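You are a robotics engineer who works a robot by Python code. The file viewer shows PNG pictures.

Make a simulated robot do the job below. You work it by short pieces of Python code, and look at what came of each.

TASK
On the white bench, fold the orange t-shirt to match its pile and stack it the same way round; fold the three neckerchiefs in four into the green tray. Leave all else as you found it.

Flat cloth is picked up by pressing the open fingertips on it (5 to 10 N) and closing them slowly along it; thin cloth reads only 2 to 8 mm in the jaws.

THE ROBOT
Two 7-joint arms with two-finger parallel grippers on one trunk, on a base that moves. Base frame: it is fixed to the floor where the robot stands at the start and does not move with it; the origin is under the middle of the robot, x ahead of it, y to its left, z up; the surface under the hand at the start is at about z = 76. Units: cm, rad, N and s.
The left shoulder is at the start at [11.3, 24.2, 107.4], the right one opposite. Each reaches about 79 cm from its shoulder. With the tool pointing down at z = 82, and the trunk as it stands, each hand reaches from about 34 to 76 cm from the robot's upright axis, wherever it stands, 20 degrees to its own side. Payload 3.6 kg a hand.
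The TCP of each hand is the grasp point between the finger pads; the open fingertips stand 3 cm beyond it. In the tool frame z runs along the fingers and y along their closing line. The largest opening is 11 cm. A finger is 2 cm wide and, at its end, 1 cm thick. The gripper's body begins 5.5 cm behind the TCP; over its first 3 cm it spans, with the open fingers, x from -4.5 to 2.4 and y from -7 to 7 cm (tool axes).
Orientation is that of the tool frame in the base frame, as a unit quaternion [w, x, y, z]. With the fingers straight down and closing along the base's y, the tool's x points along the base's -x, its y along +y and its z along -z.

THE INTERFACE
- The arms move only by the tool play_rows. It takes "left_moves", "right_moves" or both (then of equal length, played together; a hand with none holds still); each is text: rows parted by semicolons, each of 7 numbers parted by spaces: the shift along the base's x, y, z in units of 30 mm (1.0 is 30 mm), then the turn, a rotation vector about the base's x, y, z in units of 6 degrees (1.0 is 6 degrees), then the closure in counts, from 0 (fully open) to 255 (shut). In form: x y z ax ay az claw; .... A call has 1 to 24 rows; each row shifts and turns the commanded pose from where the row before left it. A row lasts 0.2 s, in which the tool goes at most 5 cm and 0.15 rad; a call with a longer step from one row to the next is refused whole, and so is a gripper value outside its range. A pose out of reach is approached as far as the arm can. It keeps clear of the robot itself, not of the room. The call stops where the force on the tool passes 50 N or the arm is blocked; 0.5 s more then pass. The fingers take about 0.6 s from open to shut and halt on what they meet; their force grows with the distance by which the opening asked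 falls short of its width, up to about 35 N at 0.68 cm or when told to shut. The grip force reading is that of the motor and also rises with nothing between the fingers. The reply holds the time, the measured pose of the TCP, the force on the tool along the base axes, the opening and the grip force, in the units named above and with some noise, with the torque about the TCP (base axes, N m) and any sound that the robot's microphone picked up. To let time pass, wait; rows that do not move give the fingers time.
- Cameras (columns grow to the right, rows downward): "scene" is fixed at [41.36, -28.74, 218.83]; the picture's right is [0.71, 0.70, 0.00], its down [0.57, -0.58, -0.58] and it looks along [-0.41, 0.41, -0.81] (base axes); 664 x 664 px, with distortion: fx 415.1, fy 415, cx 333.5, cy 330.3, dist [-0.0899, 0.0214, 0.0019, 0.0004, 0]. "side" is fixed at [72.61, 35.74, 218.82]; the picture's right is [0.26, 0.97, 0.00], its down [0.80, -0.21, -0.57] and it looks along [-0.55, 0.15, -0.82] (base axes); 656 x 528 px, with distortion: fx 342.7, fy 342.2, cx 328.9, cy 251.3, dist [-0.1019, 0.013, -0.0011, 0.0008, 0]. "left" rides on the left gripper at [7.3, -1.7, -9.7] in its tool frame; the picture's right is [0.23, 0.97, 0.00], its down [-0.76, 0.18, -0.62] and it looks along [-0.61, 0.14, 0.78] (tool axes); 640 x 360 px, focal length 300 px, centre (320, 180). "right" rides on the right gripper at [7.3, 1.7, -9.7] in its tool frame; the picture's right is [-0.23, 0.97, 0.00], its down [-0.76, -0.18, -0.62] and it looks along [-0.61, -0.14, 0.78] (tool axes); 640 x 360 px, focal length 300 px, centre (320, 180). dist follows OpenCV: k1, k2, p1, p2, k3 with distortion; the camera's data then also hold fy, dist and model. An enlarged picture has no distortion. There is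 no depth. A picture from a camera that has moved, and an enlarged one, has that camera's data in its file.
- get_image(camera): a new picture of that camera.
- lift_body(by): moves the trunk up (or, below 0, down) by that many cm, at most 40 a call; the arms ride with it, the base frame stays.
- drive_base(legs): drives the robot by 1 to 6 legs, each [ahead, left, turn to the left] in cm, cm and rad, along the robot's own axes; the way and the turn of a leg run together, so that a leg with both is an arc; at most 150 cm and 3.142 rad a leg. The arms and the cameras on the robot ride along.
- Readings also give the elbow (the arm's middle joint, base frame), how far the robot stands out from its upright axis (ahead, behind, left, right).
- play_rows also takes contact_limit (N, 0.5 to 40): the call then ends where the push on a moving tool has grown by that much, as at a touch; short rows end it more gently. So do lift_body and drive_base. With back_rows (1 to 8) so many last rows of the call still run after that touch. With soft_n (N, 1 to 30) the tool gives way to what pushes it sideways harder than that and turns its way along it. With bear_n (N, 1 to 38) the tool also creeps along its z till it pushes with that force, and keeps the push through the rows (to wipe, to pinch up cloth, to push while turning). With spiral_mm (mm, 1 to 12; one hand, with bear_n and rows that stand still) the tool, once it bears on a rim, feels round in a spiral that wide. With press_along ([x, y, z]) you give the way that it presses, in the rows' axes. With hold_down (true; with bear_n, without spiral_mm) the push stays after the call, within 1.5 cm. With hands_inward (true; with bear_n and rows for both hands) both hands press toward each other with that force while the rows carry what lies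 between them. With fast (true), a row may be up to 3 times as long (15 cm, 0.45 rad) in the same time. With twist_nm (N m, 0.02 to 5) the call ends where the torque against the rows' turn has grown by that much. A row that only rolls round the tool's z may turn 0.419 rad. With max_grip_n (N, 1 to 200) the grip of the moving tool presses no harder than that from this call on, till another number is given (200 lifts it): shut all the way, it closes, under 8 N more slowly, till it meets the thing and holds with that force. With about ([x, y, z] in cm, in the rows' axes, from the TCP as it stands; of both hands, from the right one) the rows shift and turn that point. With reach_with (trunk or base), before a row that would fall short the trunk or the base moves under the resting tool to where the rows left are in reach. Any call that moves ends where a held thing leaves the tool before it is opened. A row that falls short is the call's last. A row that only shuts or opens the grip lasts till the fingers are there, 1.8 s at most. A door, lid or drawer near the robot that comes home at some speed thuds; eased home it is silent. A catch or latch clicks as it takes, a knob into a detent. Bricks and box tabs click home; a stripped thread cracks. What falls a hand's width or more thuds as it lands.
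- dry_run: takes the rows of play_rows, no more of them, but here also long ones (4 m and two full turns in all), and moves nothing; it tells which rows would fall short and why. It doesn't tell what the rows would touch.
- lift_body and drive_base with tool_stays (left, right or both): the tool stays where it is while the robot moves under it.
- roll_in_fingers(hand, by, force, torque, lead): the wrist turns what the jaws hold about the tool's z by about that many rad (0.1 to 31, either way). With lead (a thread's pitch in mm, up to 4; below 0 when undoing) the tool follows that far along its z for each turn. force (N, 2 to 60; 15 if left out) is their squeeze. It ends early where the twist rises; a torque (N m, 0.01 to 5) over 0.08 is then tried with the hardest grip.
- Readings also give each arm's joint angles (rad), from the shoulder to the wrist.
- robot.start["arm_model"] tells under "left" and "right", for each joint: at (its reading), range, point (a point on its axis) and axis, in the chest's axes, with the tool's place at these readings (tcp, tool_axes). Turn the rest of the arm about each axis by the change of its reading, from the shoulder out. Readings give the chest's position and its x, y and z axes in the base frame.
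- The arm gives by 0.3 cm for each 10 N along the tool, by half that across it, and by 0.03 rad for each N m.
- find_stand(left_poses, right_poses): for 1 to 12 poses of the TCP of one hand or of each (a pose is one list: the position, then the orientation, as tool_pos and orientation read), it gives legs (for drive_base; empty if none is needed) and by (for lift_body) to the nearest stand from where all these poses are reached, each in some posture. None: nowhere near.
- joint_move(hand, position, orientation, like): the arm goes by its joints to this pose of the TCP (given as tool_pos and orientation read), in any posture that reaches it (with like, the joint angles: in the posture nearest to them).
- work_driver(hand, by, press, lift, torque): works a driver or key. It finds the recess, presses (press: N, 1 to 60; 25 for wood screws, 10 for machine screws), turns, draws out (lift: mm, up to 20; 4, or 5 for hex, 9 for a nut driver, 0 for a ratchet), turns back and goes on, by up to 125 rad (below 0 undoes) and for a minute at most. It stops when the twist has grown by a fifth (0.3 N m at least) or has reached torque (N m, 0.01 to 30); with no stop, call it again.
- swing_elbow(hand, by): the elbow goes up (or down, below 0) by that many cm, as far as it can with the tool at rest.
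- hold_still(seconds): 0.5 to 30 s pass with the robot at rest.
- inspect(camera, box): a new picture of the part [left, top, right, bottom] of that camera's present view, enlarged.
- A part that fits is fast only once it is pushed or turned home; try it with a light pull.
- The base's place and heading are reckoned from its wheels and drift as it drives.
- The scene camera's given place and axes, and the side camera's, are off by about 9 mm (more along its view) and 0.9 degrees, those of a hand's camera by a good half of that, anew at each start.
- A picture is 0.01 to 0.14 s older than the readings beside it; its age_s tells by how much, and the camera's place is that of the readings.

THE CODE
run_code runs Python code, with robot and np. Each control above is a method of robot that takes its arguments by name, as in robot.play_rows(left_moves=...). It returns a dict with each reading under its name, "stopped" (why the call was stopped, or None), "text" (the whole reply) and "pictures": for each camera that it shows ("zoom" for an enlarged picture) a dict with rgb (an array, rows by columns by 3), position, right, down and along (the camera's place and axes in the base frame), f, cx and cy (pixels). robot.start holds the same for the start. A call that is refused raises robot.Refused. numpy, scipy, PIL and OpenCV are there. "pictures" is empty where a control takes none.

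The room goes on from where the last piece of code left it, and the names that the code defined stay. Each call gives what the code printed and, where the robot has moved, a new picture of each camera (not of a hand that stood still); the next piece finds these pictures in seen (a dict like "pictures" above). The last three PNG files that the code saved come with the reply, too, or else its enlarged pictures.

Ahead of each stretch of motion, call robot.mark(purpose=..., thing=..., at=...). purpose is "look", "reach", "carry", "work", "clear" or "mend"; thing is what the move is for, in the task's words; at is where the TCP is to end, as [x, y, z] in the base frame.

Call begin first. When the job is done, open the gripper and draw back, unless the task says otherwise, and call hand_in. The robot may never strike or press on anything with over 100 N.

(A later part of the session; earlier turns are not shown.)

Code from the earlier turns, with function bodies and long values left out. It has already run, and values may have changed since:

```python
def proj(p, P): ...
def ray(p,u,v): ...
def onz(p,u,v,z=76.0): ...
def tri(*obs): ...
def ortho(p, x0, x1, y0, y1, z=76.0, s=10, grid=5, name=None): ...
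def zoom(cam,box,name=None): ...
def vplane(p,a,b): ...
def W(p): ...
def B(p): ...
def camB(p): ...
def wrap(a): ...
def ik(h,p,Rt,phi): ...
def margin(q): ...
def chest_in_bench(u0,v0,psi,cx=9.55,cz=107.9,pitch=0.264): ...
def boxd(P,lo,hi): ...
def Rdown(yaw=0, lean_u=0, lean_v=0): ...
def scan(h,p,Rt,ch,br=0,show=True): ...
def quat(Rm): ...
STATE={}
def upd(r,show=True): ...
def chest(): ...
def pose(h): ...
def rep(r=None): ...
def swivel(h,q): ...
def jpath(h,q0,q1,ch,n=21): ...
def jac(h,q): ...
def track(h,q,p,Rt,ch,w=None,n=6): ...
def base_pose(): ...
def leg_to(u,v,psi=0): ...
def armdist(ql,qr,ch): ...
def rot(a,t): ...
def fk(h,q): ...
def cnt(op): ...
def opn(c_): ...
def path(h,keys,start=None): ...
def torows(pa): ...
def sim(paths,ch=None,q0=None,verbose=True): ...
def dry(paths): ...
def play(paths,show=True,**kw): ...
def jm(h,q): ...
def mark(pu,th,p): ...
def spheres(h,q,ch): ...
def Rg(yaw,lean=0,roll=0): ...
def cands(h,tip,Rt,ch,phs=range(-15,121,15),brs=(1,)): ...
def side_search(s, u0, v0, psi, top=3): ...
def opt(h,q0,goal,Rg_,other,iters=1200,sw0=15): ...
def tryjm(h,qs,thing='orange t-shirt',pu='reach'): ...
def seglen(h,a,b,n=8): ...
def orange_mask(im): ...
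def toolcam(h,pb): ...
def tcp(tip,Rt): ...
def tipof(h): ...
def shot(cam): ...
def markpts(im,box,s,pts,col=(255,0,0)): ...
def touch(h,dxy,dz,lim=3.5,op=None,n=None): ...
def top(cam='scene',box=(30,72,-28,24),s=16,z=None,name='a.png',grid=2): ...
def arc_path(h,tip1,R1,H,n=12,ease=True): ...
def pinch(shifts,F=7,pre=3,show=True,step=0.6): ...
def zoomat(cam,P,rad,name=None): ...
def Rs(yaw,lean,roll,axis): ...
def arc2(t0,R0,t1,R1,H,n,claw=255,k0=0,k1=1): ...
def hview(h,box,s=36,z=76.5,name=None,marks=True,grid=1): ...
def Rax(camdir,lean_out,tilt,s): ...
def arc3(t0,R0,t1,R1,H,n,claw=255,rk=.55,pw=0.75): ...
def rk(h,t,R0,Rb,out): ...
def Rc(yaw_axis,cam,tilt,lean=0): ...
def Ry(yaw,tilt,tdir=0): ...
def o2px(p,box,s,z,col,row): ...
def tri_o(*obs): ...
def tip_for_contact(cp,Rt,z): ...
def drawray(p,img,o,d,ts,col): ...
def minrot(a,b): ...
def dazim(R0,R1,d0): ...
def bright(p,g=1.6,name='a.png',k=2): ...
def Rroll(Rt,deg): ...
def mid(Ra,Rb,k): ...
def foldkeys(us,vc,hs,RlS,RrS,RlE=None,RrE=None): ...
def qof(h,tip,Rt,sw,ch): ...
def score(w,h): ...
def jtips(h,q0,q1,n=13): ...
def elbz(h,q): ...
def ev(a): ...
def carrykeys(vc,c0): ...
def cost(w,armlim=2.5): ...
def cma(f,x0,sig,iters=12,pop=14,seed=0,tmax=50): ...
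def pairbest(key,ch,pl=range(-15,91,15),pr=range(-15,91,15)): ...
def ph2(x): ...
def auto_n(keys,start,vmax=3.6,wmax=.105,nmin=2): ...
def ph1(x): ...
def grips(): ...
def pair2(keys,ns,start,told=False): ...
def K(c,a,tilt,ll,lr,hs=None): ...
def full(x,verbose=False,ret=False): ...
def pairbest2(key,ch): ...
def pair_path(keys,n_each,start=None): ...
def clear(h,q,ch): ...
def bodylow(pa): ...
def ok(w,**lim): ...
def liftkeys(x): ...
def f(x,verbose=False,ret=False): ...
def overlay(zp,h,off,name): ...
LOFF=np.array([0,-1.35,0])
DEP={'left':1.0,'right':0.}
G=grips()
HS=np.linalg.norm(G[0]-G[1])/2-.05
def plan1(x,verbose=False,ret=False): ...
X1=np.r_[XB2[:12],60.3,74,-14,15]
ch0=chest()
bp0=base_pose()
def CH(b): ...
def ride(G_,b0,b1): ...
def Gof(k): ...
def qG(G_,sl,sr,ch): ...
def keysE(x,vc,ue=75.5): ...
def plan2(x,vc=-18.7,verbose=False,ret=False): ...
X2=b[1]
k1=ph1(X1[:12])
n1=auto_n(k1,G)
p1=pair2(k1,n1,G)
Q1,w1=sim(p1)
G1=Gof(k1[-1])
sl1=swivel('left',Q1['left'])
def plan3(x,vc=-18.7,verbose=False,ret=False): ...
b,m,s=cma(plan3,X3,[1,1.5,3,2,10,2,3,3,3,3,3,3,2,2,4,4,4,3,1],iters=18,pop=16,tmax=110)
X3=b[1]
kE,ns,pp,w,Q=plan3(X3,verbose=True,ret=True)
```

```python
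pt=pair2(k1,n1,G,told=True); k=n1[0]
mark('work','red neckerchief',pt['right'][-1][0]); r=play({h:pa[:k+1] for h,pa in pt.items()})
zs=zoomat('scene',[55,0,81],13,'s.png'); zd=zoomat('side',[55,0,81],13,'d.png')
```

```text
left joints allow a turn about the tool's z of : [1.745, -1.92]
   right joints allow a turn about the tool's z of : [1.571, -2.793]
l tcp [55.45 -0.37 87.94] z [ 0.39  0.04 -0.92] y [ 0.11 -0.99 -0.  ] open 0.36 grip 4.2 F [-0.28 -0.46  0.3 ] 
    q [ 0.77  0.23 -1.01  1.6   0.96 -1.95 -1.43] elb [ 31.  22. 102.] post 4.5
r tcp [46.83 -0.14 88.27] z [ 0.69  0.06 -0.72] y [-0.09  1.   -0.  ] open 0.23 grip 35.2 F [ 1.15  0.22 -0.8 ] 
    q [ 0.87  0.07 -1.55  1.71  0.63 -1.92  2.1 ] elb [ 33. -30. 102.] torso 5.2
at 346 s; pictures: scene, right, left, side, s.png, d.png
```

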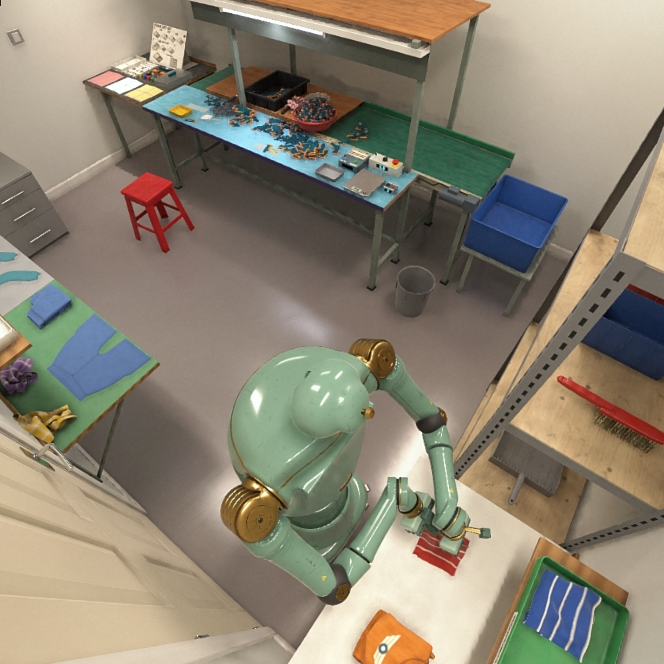

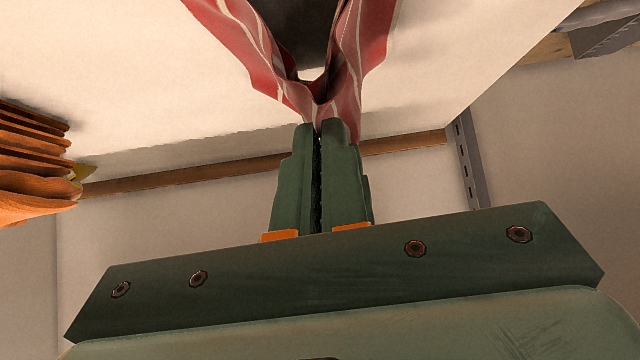

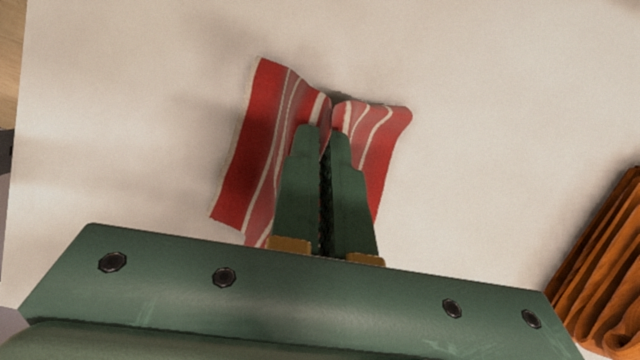

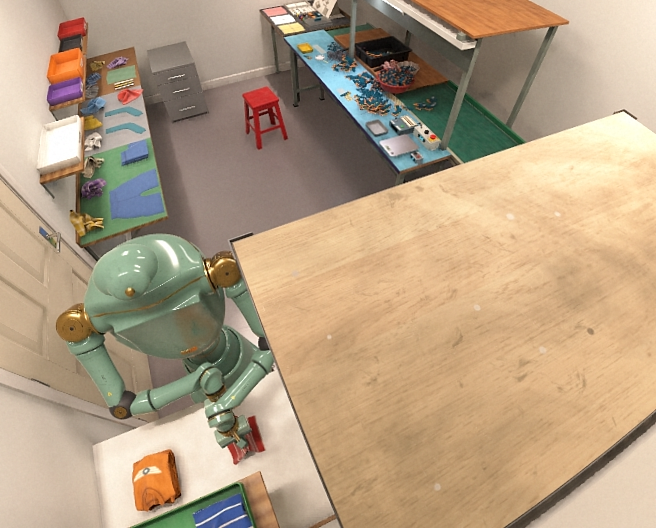

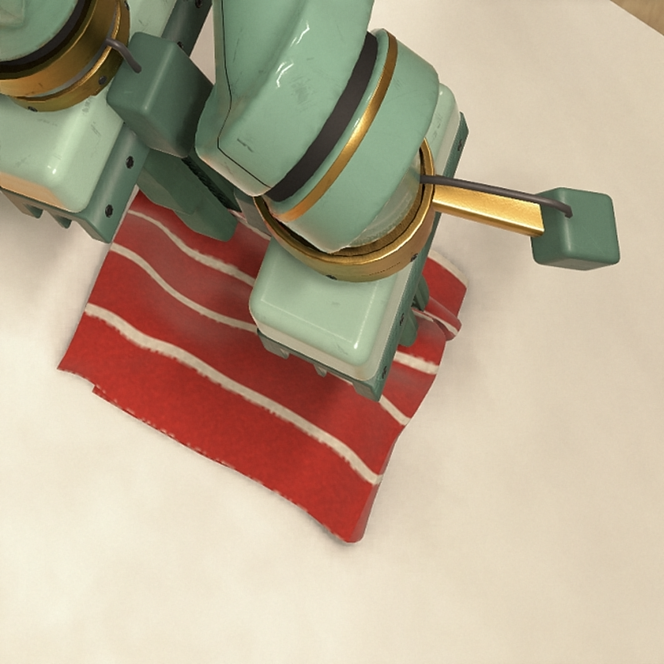

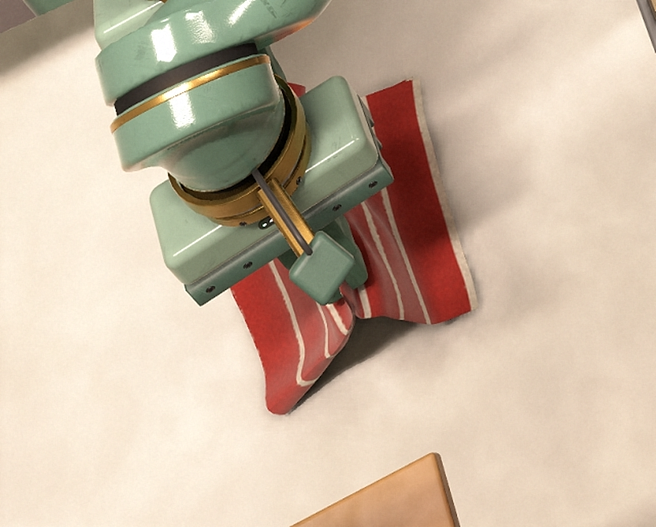

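```python
mark('carry','red neckerchief',pt['right'][-1][0]); r=play({h:pa[k:] for h,pa in pt.items()})
zs=zoomat('scene',[58,-3,96],13,'s.png'); zd=zoomat('side',[58,-3,96],13,'d.png')
ch0=chest(); Ga=grips(); print(Ga[0],Ga[1])
qr=np.array(STATE['right_joint angles']); ql=np.array(STATE['left_joint angles']); print(swivel('left',ql),swivel('right',qr))
for s in range(90,0,-10):
    q=qof('right',tipof('right'),pose('right')[1],s,ch0); d=clear('right',q,ch0); kk=min(d,key=d.get)
    print(s,q,round(margin(q),2),kk,round(d[kk],1),round(armdist(ql,q,ch0),1),(ch0[0]+ch0[1]@fk('right',q)[2][3]).round(1))
```

```text
left joints allow a turn about the tool's z of : [4.363, -0.873]
   right joints allow a turn about the tool's z of : [4.014, -4.538]
l tcp [ 55.87  -0.2  101.54] z [ 0.92 -0.26 -0.29] y [ 0.3  -0.    0.95] open 0.34 grip 4.1 F [ 0.64  0.2  -0.6 ] 
    q [ 0.3   0.24 -0.65  2.09  0.04 -1.13 -0.62] elb [19. 23. 95.] camarm 5.8
r tcp [ 55.08  -8.04 101.74] z [ 0.9   0.35 -0.27] y [-0.29  0.   -0.96] open 0.22 grip 34.8 F [ 0.18 -0.13 -0.2 ] 
    q [ 1.47  0.42 -1.99  2.04  0.23 -1.53  0.85] elb [ 40. -41. 118.] camarm 4.2
[ 57.71   0.64 100.96] [ 57.78  -7.01 100.93]
15.783760587046796 92.11836603322992
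90 [ 1.44  0.44 -1.96  2.04  0.22 -1.52  0.81] 0.47 camarm 4.2 3.0 [ 39.2 -41.7 117.2]
80 [ 1.29  0.48 -1.79  2.04  0.17 -1.48  0.64] 0.47 camarm 4.1 3.0 [ 37.5 -42.9 113.5]
70 [ 1.13  0.5  -1.62  2.04  0.12 -1.43  0.46] 0.47 camarm 4.1 3.0 [ 35.4 -43.4 109.9]
60 [ 0.97  0.49 -1.44  2.04  0.08 -1.37  0.28] 0.47 camarm 4.2 3.0 [ 33.1 -43.2 106.5]
50 [ 0.81  0.46 -1.27  2.04  0.04 -1.31  0.1 ] 0.47 camarm 4.4 3.0 [ 30.5 -42.4 103.3]
40 [ 0.66  0.41 -1.11  2.04  0.02 -1.25 -0.08] 0.47 camarm 4.7 3.0 [ 27.8 -41.  100.4]
30 [ 0.53  0.33 -0.96  2.04 -0.   -1.19 -0.27] 0.47 camarm 5.1 3.0 [ 25. -39.  98.]
20 [ 0.41  0.24 -0.83  2.04 -0.01 -1.13 -0.47] 0.47 camarm 5.6 3.0 [ 22.2 -36.5  96.2]
10 [ 0.31  0.14 -0.71  2.04  0.   -1.07 -0.67] 0.47 torso 3.8 3.0 [ 19.6 -33.5  94.8]
at 351 s; pictures: scene, right, left, side, s.png, d.png
```

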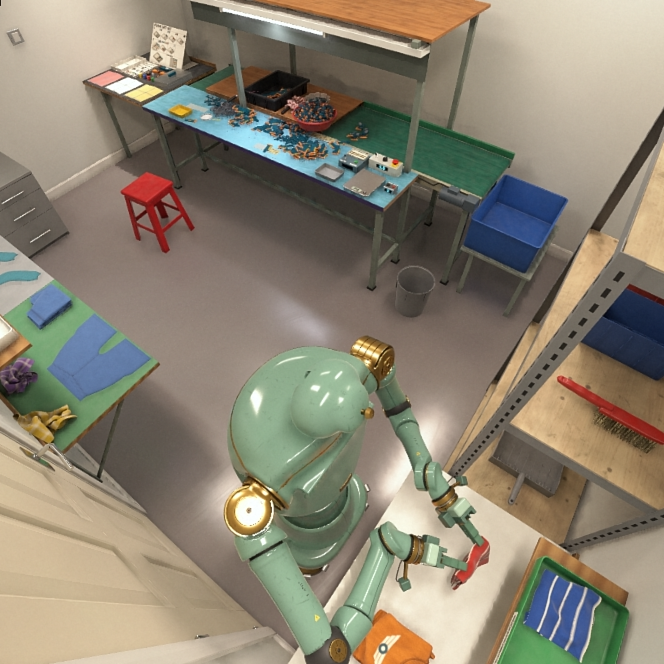

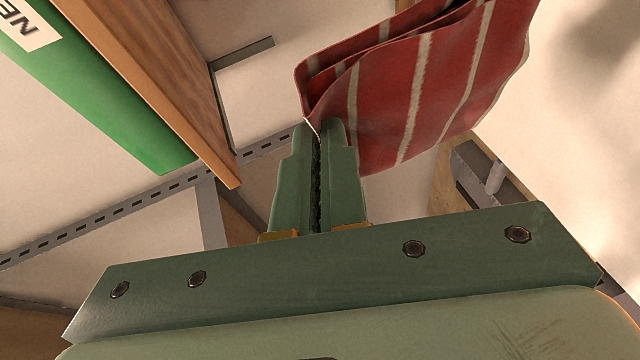

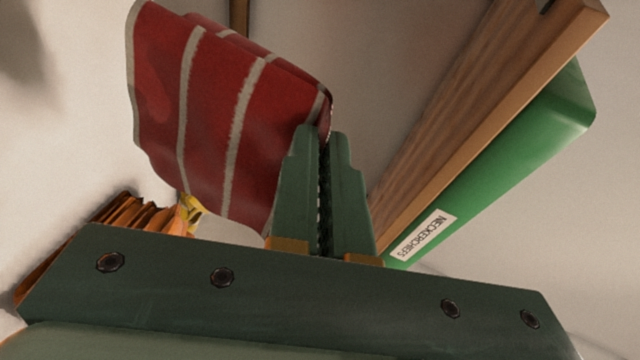

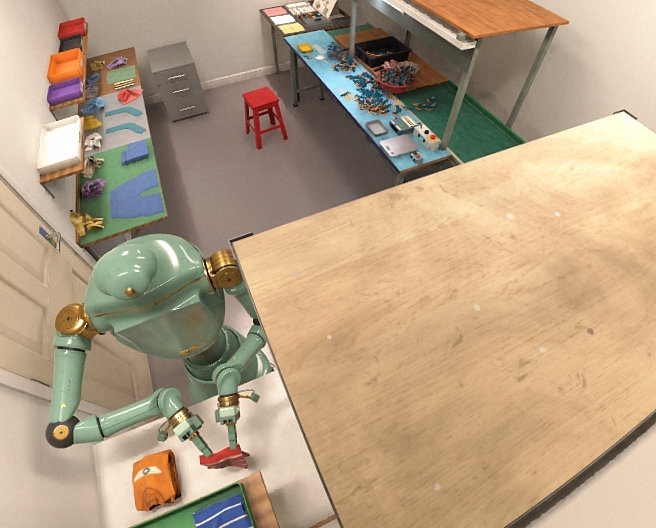

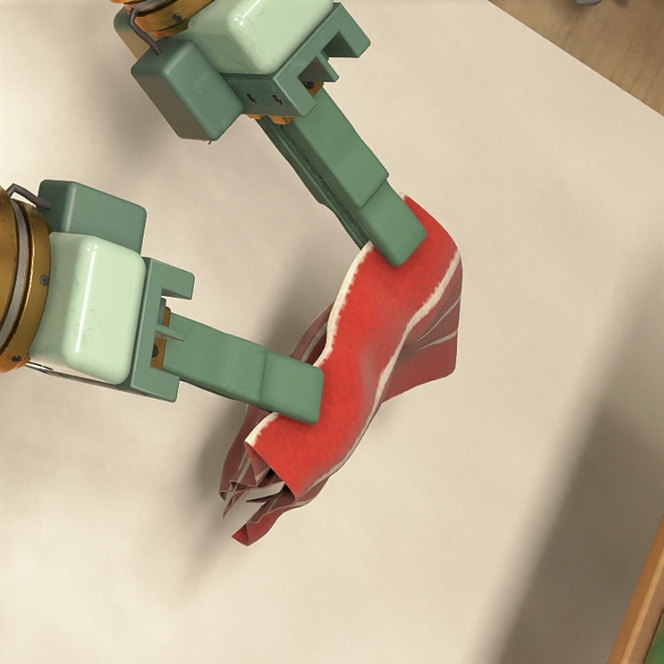

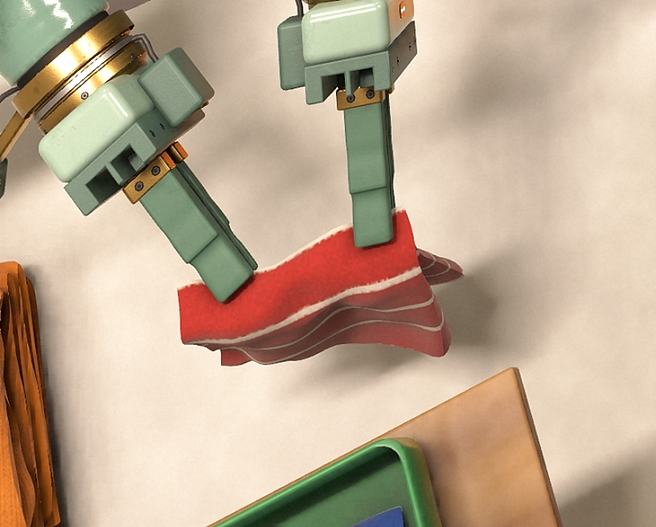

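```python
mark('carry','red neckerchief',pose('right')[0])
r=upd(robot.swing_elbow(hand='right',by=-22.6),False); qr=np.array(STATE['right_joint angles']); print(r['stopped'],swivel('right',qr),qr,B(STATE['right_elbow']))
bT=(6.5,-16.5,-.07); chT=CH(bT); d={h:clear(h,np.array(STATE[h+'_joint angles']),chT) for h in('left','right')}; print({h:sorted([(round(v,1),k) for k,v in d[h].items()])[:3] for h in d})
if swivel('right',qr)<25:
    G2=ride(grips(),base_pose(),bT); mark('carry','red neckerchief',tcp(G2[1],G2[3]))
    r=upd(robot.drive_base(legs=[leg_to(*bT)])); print(base_pose(),chest()[0],CH(base_pose())[0])
```

```text
None 17.10339922791615 [ 0.39  0.21 -0.8   2.03 -0.02 -1.11 -0.51] [ 21.55 -35.57  95.79]
{'left': [(np.float64(5.8), 'camarm'), (np.float64(5.8), 'torso'), (np.float64(13.7), 'shelf')], 'right': [(np.float64(3.8), 'wall'), (np.float64(5.4), 'torso'), (np.float64(5.7), 'camarm')]}
l tcp [ 57.33 -12.99 101.47] z [ 0.9  -0.32 -0.29] y [ 0.3  -0.02  0.95] open 0.34 grip 4.0 F [ 0.62  0.1  -0.5 ] 
    q [ 0.3   0.24 -0.65  2.09  0.03 -1.11 -0.62] elb [22. 13. 95.] camarm 5.9
r tcp [ 56.06 -20.71 101.74] z [ 0.92  0.28 -0.27] y [-0.29  0.02 -0.96] open 0.22 grip 35.5 F [ 0.18 -0.13  0.  ] 
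    q [ 0.39  0.22 -0.8   2.03 -0.01 -1.11 -0.51] elb [ 21. -46.  96.] wall 4.0
(np.float64(6.2966945958799245), np.float64(-16.392188297058343), np.float64(-0.06482496193148399)) [  9.86 -16.56 125.08] [  9.96 -16.63 124.95]
at 355 s; pictures: scene, right, left, side
```

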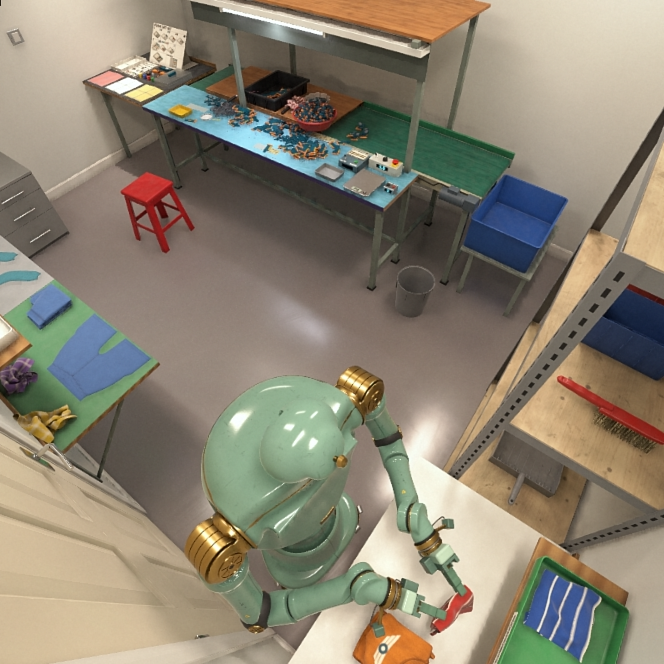

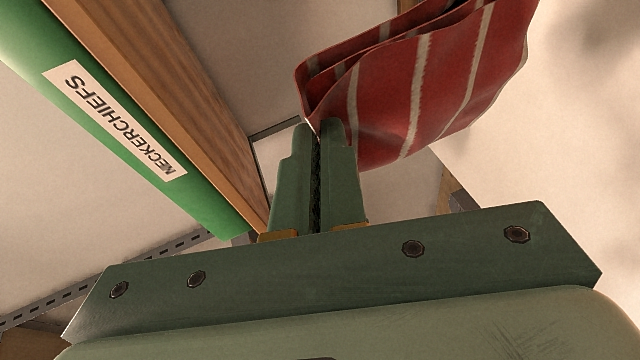

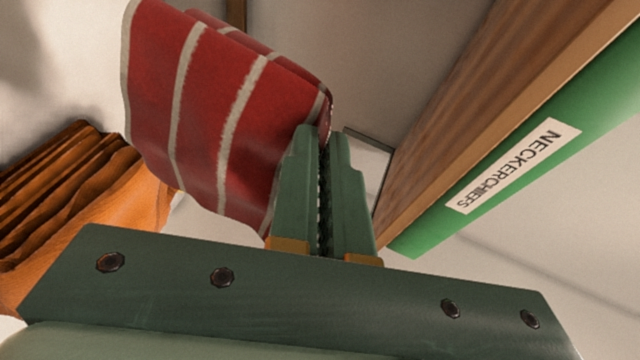

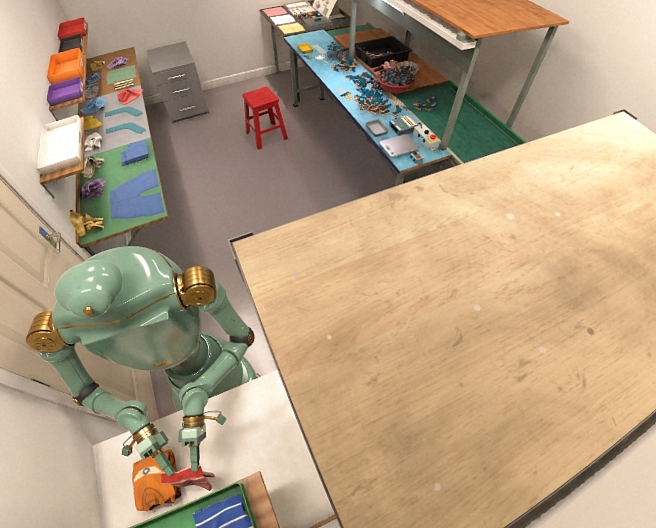

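```python
G2=grips(); x=X3; vc=-18.0
kE=[K([61.5,-17.0,128.8],x[17],x[14],x[15],x[16],HS-.25),K([73,-17.4,130.2],x[5],(x[14]+x[10])/2,x[6],x[7],HS-.25)]+keysE(x[5:14],vc)
ns=auto_n(kE,G2); pp=pair2(kE,ns,G2); Q,w=sim(pp); print(ns,ok(w,shelf=1.0),bodylow(pp['left']),bodylow(pp['right']))
kA=kE[:2]+[K([83.5,vc,126.5],x[5],x[10],x[6],x[7],HS-.25)]; nA=[ns[0]+1,ns[1],4]; pA=pair2(kA,nA,G2); Q,w=sim(pA); pt=pair2(kA,nA,G2,told=True); dry(pt)
print(np.array([p[0]+3*p[1][:,2] for p in pA['right']]).round(1).tolist())
if ok(w):
    mark('carry','red neckerchief',pt['right'][-1][0]); r=play(pt)
    zs=zoomat('scene',[80,-15,120],14,'s.png'); zd=zoomat('side',[78,-15,120],14,'d.png')
```

```text
sim 27 rows {'l.shelf': (1.3, 27), 'l.camarm': (3.6, 27), 'l.step': (-0.01, 5), 'r.wall': (3.77, 1), 'r.shelf': (1.48, 27), 'r.torso': (4.85, 6), 'r.camarm': (4.24, 7), 'r.step': (-0.0, 5), 'arms': (1.99, 27)}
    left [ 1.33 -0.21 -0.29  0.95  0.74 -2.06 -0.46] sw 9
    right [ 1.36 -0.1  -0.39  0.91  1.16 -1.81 -0.69] sw 17
NOT OK {'l.step': (-0.01, 5), 'r.step': (-0.0, 5)}
[8, 4, 5, 4, 4, 2] False 1.87 1.4
sim 17 rows {'l.camarm': (4.21, 10), 'r.wall': (3.77, 1), 'r.torso': (4.85, 6), 'r.camarm': (4.24, 8), 'arms': (2.52, 17)}
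    left [ 1.32 -0.02 -0.61  1.13  0.21 -1.17 -0.58] sw 29
    right [ 1.31 -0.03 -0.48  1.05  0.73 -0.88 -1.23] sw 23
dry: every row is in reach
[[58.8, -19.9, 100.9], [58.9, -19.8, 101.8], [58.9, -19.8, 104.2], [59.1, -19.9, 107.8], [59.3, -19.9, 112.0], [59.6, -20.0, 116.5], [59.9, -20.1, 120.8], [60.4, -20.2, 124.6], [60.8, -20.4, 127.4], [61.4, -20.5, 128.8], [63.0, -20.6, 129.3], [66.1, -20.7, 129.8], [69.8, -20.7, 130.1], [73.0, -20.9, 130.2], [76.2, -21.0, 129.6], [79.6, -21.2, 128.4], [82.4, -21.4, 127.1], [83.5, -21.5, 126.5]]
   left joints allow a turn about the tool's z of : [3.665, -4.014]
   right joints allow a turn about the tool's z of : [4.712, -4.538]
l tcp [ 81.52 -15.62 126.85] z [ 0.98 -0.09 -0.19] y [0.19 0.01 0.98] open 0.34 grip 4.4 F [ 0.82  0.07 -0.1 ] 
    q [ 1.33 -0.06 -0.61  1.09  0.18 -1.17 -0.56] elb [ 43.   2. 117.] shelf 5.3
r tcp [ 80.93 -22.62 127.06] z [ 0.89  0.41 -0.17] y [-0.19 -0.   -0.98] open 0.23 grip 35.3 F [ 0.02  0.1  -0.4 ] 
    q [ 1.31 -0.03 -0.49  1.05  0.73 -0.89 -1.22] elb [ 41. -40. 117.] shelf 5.3
at 362 s; pictures: scene, right, left, side, s.png, d.png
```

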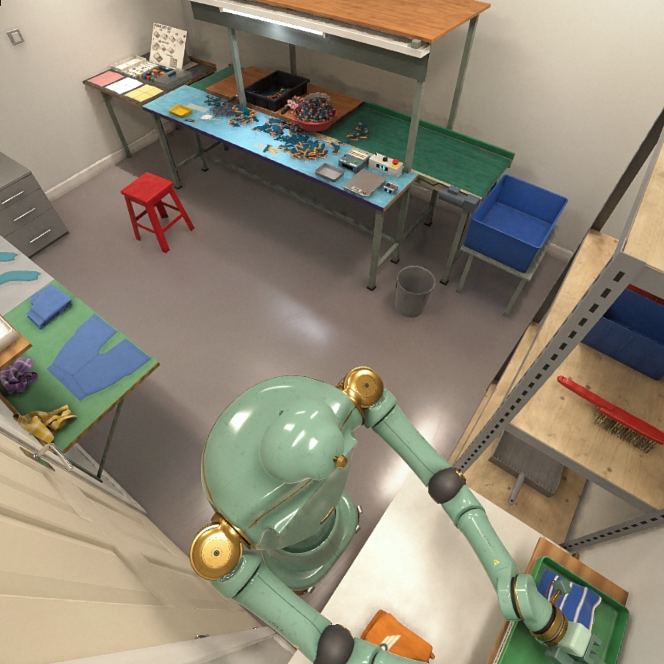

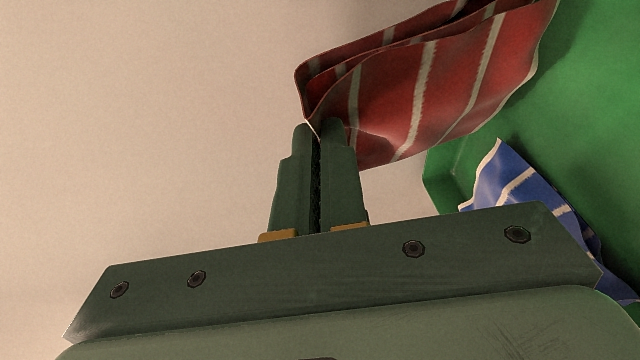

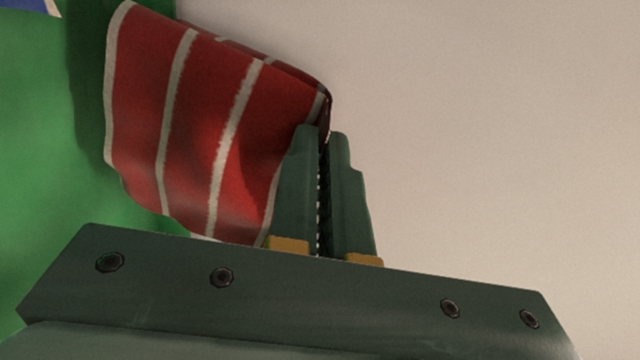

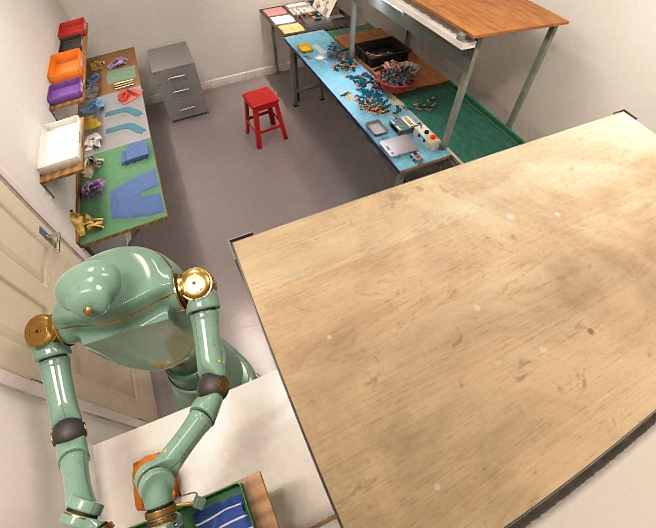

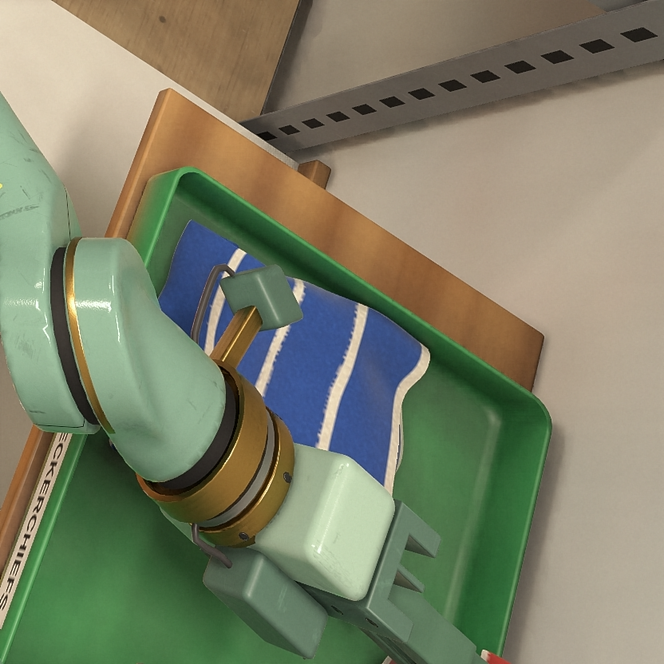

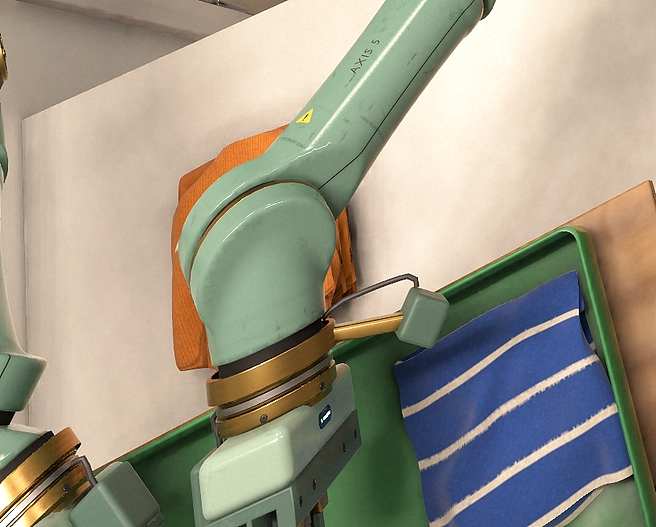

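```python
L=shot('left'); Rr_=shot('right'); L['position']=L['position']-LOFF
bright(L,1.6,'a.png',2); bright(Rr_,1.6,'b.png',2)
print('s3 left',tri((L,260,58),(Rr_,397,160)))
print('s2 left',tri((L,190,28),(Rr_,463,135)))
print('hem left',tri((L,127,2),(Rr_,492,118)))
print('blue',tri((L,57,14),(Rr_,499,139)),onz(Rr_,499,139,112.3))
print(grips()[:2])
```

```text
s3 left (array([ 85.83, -12.32, 122.02]), [0.44, 0.44])
s2 left (array([ 86.26, -12.52, 117.41]), [1.21, 1.21])
hem left (array([ 86.78, -12.34, 114.27]), [0.79, 0.79])
blue (array([ 84.27, -12.4 , 114.05]), [0.19, 0.19]) [ 85.87  -9.23 112.3 ]
(array([ 83.47, -14.44, 126.47]), array([ 83.61, -21.38, 126.54]))
at 362 s; pictures: a.png, b.png
```

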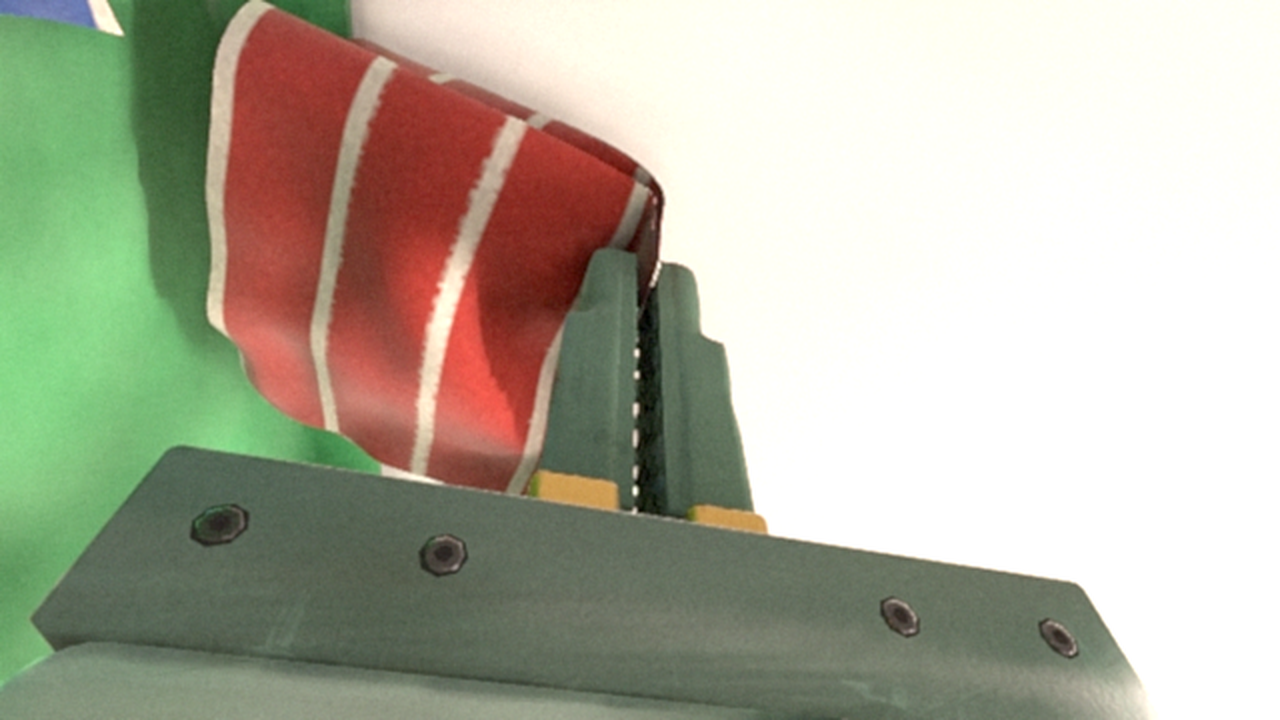

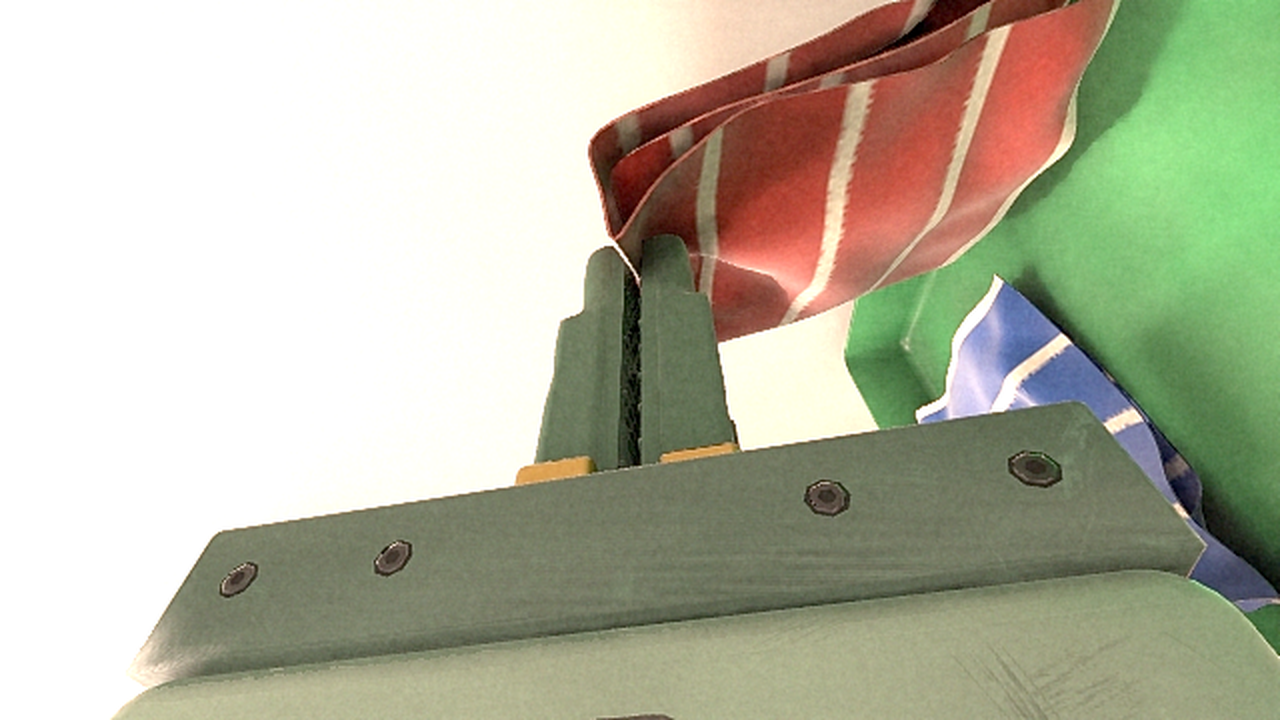

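```python
G2=grips(); vc=-18.1; a_=0.3
kB=[K([84.7,vc,124.4],a_,75,-5,24,HS-.25),K([83.3,vc,121.4],a_,57,-5,24,HS-.25),K([78.9,vc,117.2],a_,36,-4,23,HS-.2),K([76.6,vc,115.0],a_,31,-3,22.4,HS-.15)]
nB=[2,4,5,3]; pB=pair2(kB,nB,G2); Q,w=sim(pB); pt=pair2(kB,nB,G2,told=True); dry(pt); print(bodylow(pB['left']),bodylow(pB['right']))
if ok(w,shelf=1.0) and min(bodylow(pB['left']),bodylow(pB['right']))>1.2:
    mark('carry','red neckerchief',pt['right'][-1][0]); r=play(pt)
    L=shot('left'); Rr_=shot('right'); L['position']=L['position']-LOFF
    bright(L,1.5,'a.png',2); bright(Rr_,1.5,'b.png',2); zs=zoomat('scene',[79,-15,113],13,'s.png')
```

```text
sim 14 rows {'l.shelf': (2.35, 14), 'l.camarm': (3.77, 14), 'r.shelf': (2.53, 14), 'r.camarm': (4.8, 14), 'arms': (1.98, 14)}
    left [ 1.4  -0.23 -0.27  0.85  0.71 -2.   -0.5 ] sw 9
    right [ 1.43 -0.11 -0.38  0.81  1.15 -1.77 -0.74] sw 17
dry: every row is in reach
2.65 2.19
   left joints allow a turn about the tool's z of : [2.618, -3.665]
   right joints allow a turn about the tool's z of : [4.014, -2.269]
l tcp [ 75.61 -15.73 116.68] z [ 0.51 -0.05 -0.86] y [0.86 0.   0.51] open 0.34 grip 3.7 F [ 0.73 -0.52  0.2 ] 
    q [ 1.43 -0.26 -0.26  0.8   0.67 -1.97 -0.5 ] elb [ 42.  -3. 120.] shelf 2.4
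r tcp [ 75.14 -22.8  117.37] z [ 0.47  0.38 -0.79] y [-0.86 -0.   -0.52] open 0.22 grip 35.1 F [ 0.21  0.07 -0.2 ] 
    q [ 1.42 -0.12 -0.38  0.83  1.15 -1.78 -0.73] elb [ 41. -38. 120.] shelf 2.6
at 365 s; pictures: scene, right, left, side, a.png, b.png, s.png
```

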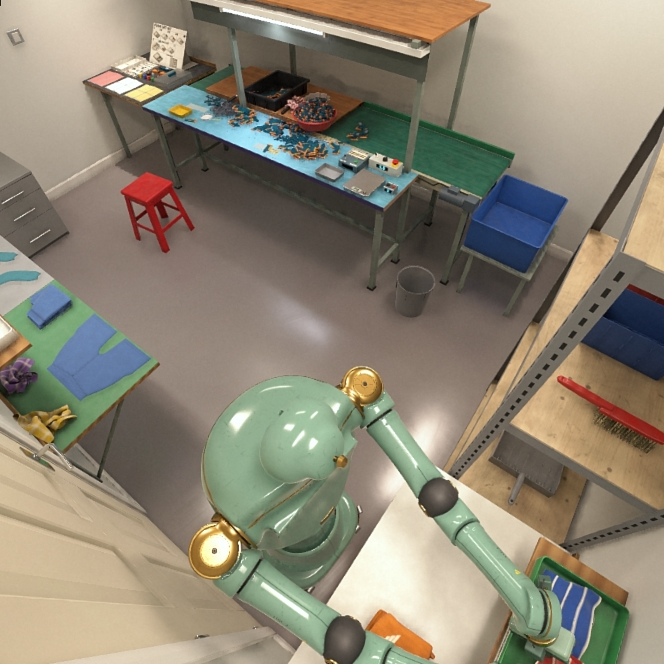

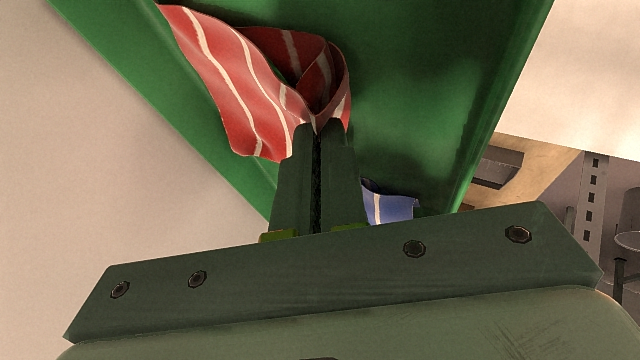

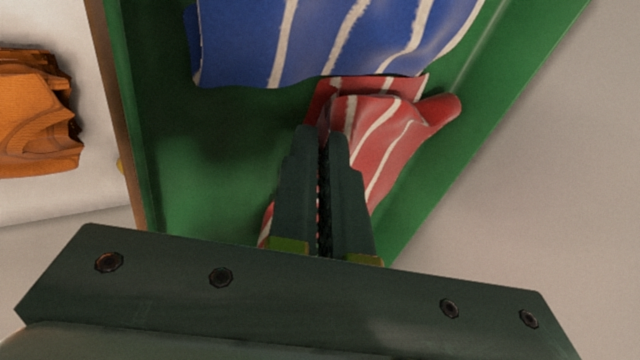

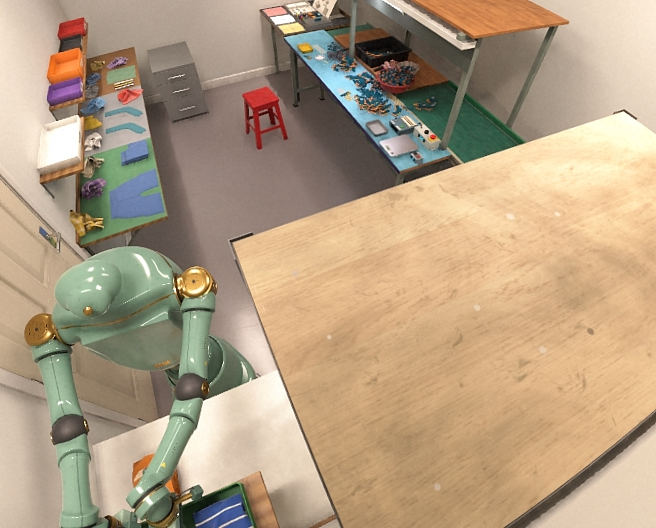

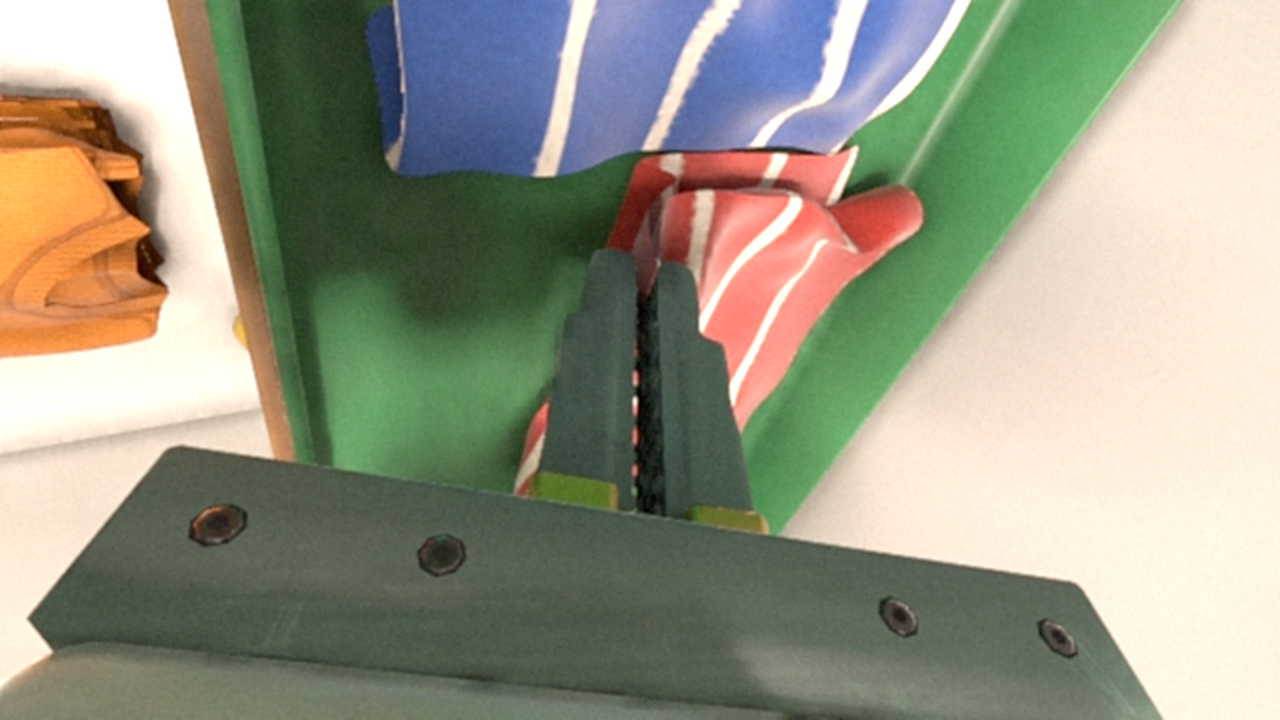

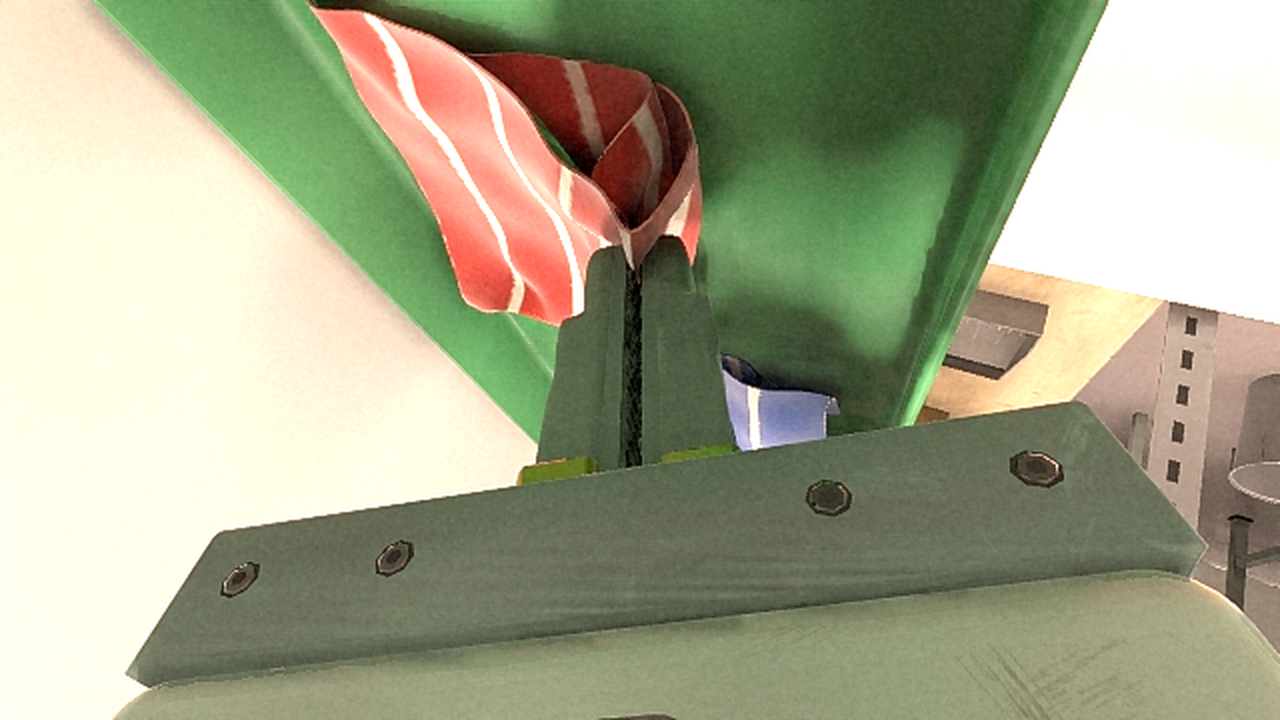

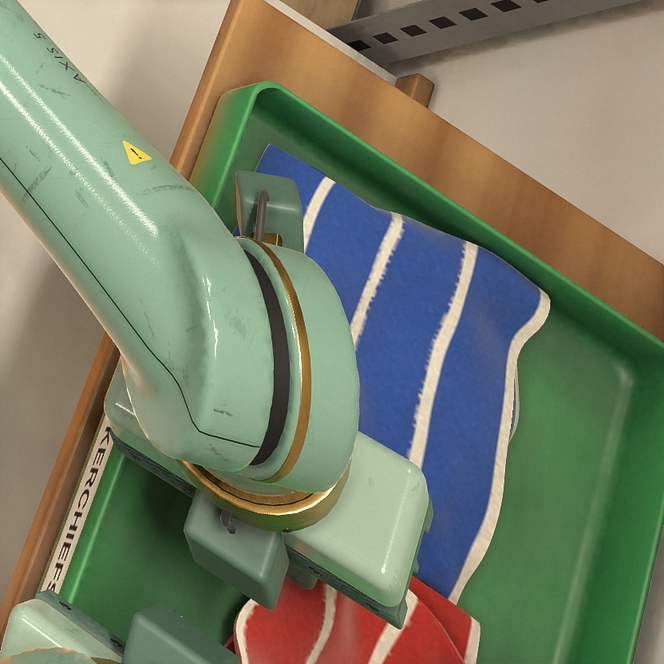

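```python
G2=grips()
kB=[K([74.2,vc,114.5],a_,28,-3,22,HS-.1),K([72.8,vc,113.8],a_,24,-3,22,HS-.1)]
nB=[3,2]; pB=pair2(kB,nB,G2); Q,w=sim(pB); pt=pair2(kB,nB,G2,told=True); dry(pt); print(bodylow(pB['left']),bodylow(pB['right']))
if ok(w,shelf=1.0) and min(bodylow(pB['left']),bodylow(pB['right']))>1.2:
    mark('carry','red neckerchief',pt['right'][-1][0]); r=play(pt,contact_limit=4)
    L=shot('left'); Rr_=shot('right'); L['position']=L['position']-LOFF
    bright(L,1.5,'a.png',2); bright(Rr_,1.5,'b.png',2); print(tipof('left'),tipof('right'))
```

```text
sim 5 rows {'l.shelf': (2.5, 1), 'l.torso': (4.25, 5), 'l.camarm': (3.34, 5), 'l.jl': (0.1, 5), 'r.shelf': (2.71, 1), 'r.camarm': (3.86, 5), 'arms': (2.0, 3)}
    left [ 1.33 -0.3  -0.13  0.98  0.75 -2.29 -0.39] sw -1
    right [ 1.36 -0.11 -0.35  0.97  1.27 -2.04 -0.53] sw 15
dry: every row is in reach
2.67 2.28
   left joints allow a turn about the tool's z of : [2.793, -3.491]
   right joints allow a turn about the tool's z of : [3.665, -2.443]
l tcp [ 72.   -15.74 115.68] z [ 0.41 -0.05 -0.91] y [0.91 0.   0.41] open 0.34 grip 4.2 F [0.53 0.12 0.6 ] 
    q [ 1.35 -0.27 -0.25  0.95  0.85 -2.27 -0.32] elb [ 42.  -3. 118.] camarm 3.1
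r tcp [ 71.76 -22.86 116.32] z [ 0.37  0.37 -0.85] y [-0.91 -0.01 -0.41] open 0.2 grip 35.2 F [ 0.08 -0.11  0.  ] 
    q [ 1.36 -0.12 -0.35  0.97  1.27 -2.05 -0.52] elb [ 41. -38. 118.] shelf 3.8
[ 73.22 -15.9  112.94] [ 72.88 -21.73 113.77]
at 367 s; pictures: scene, right, left, side, a.png, b.png
```

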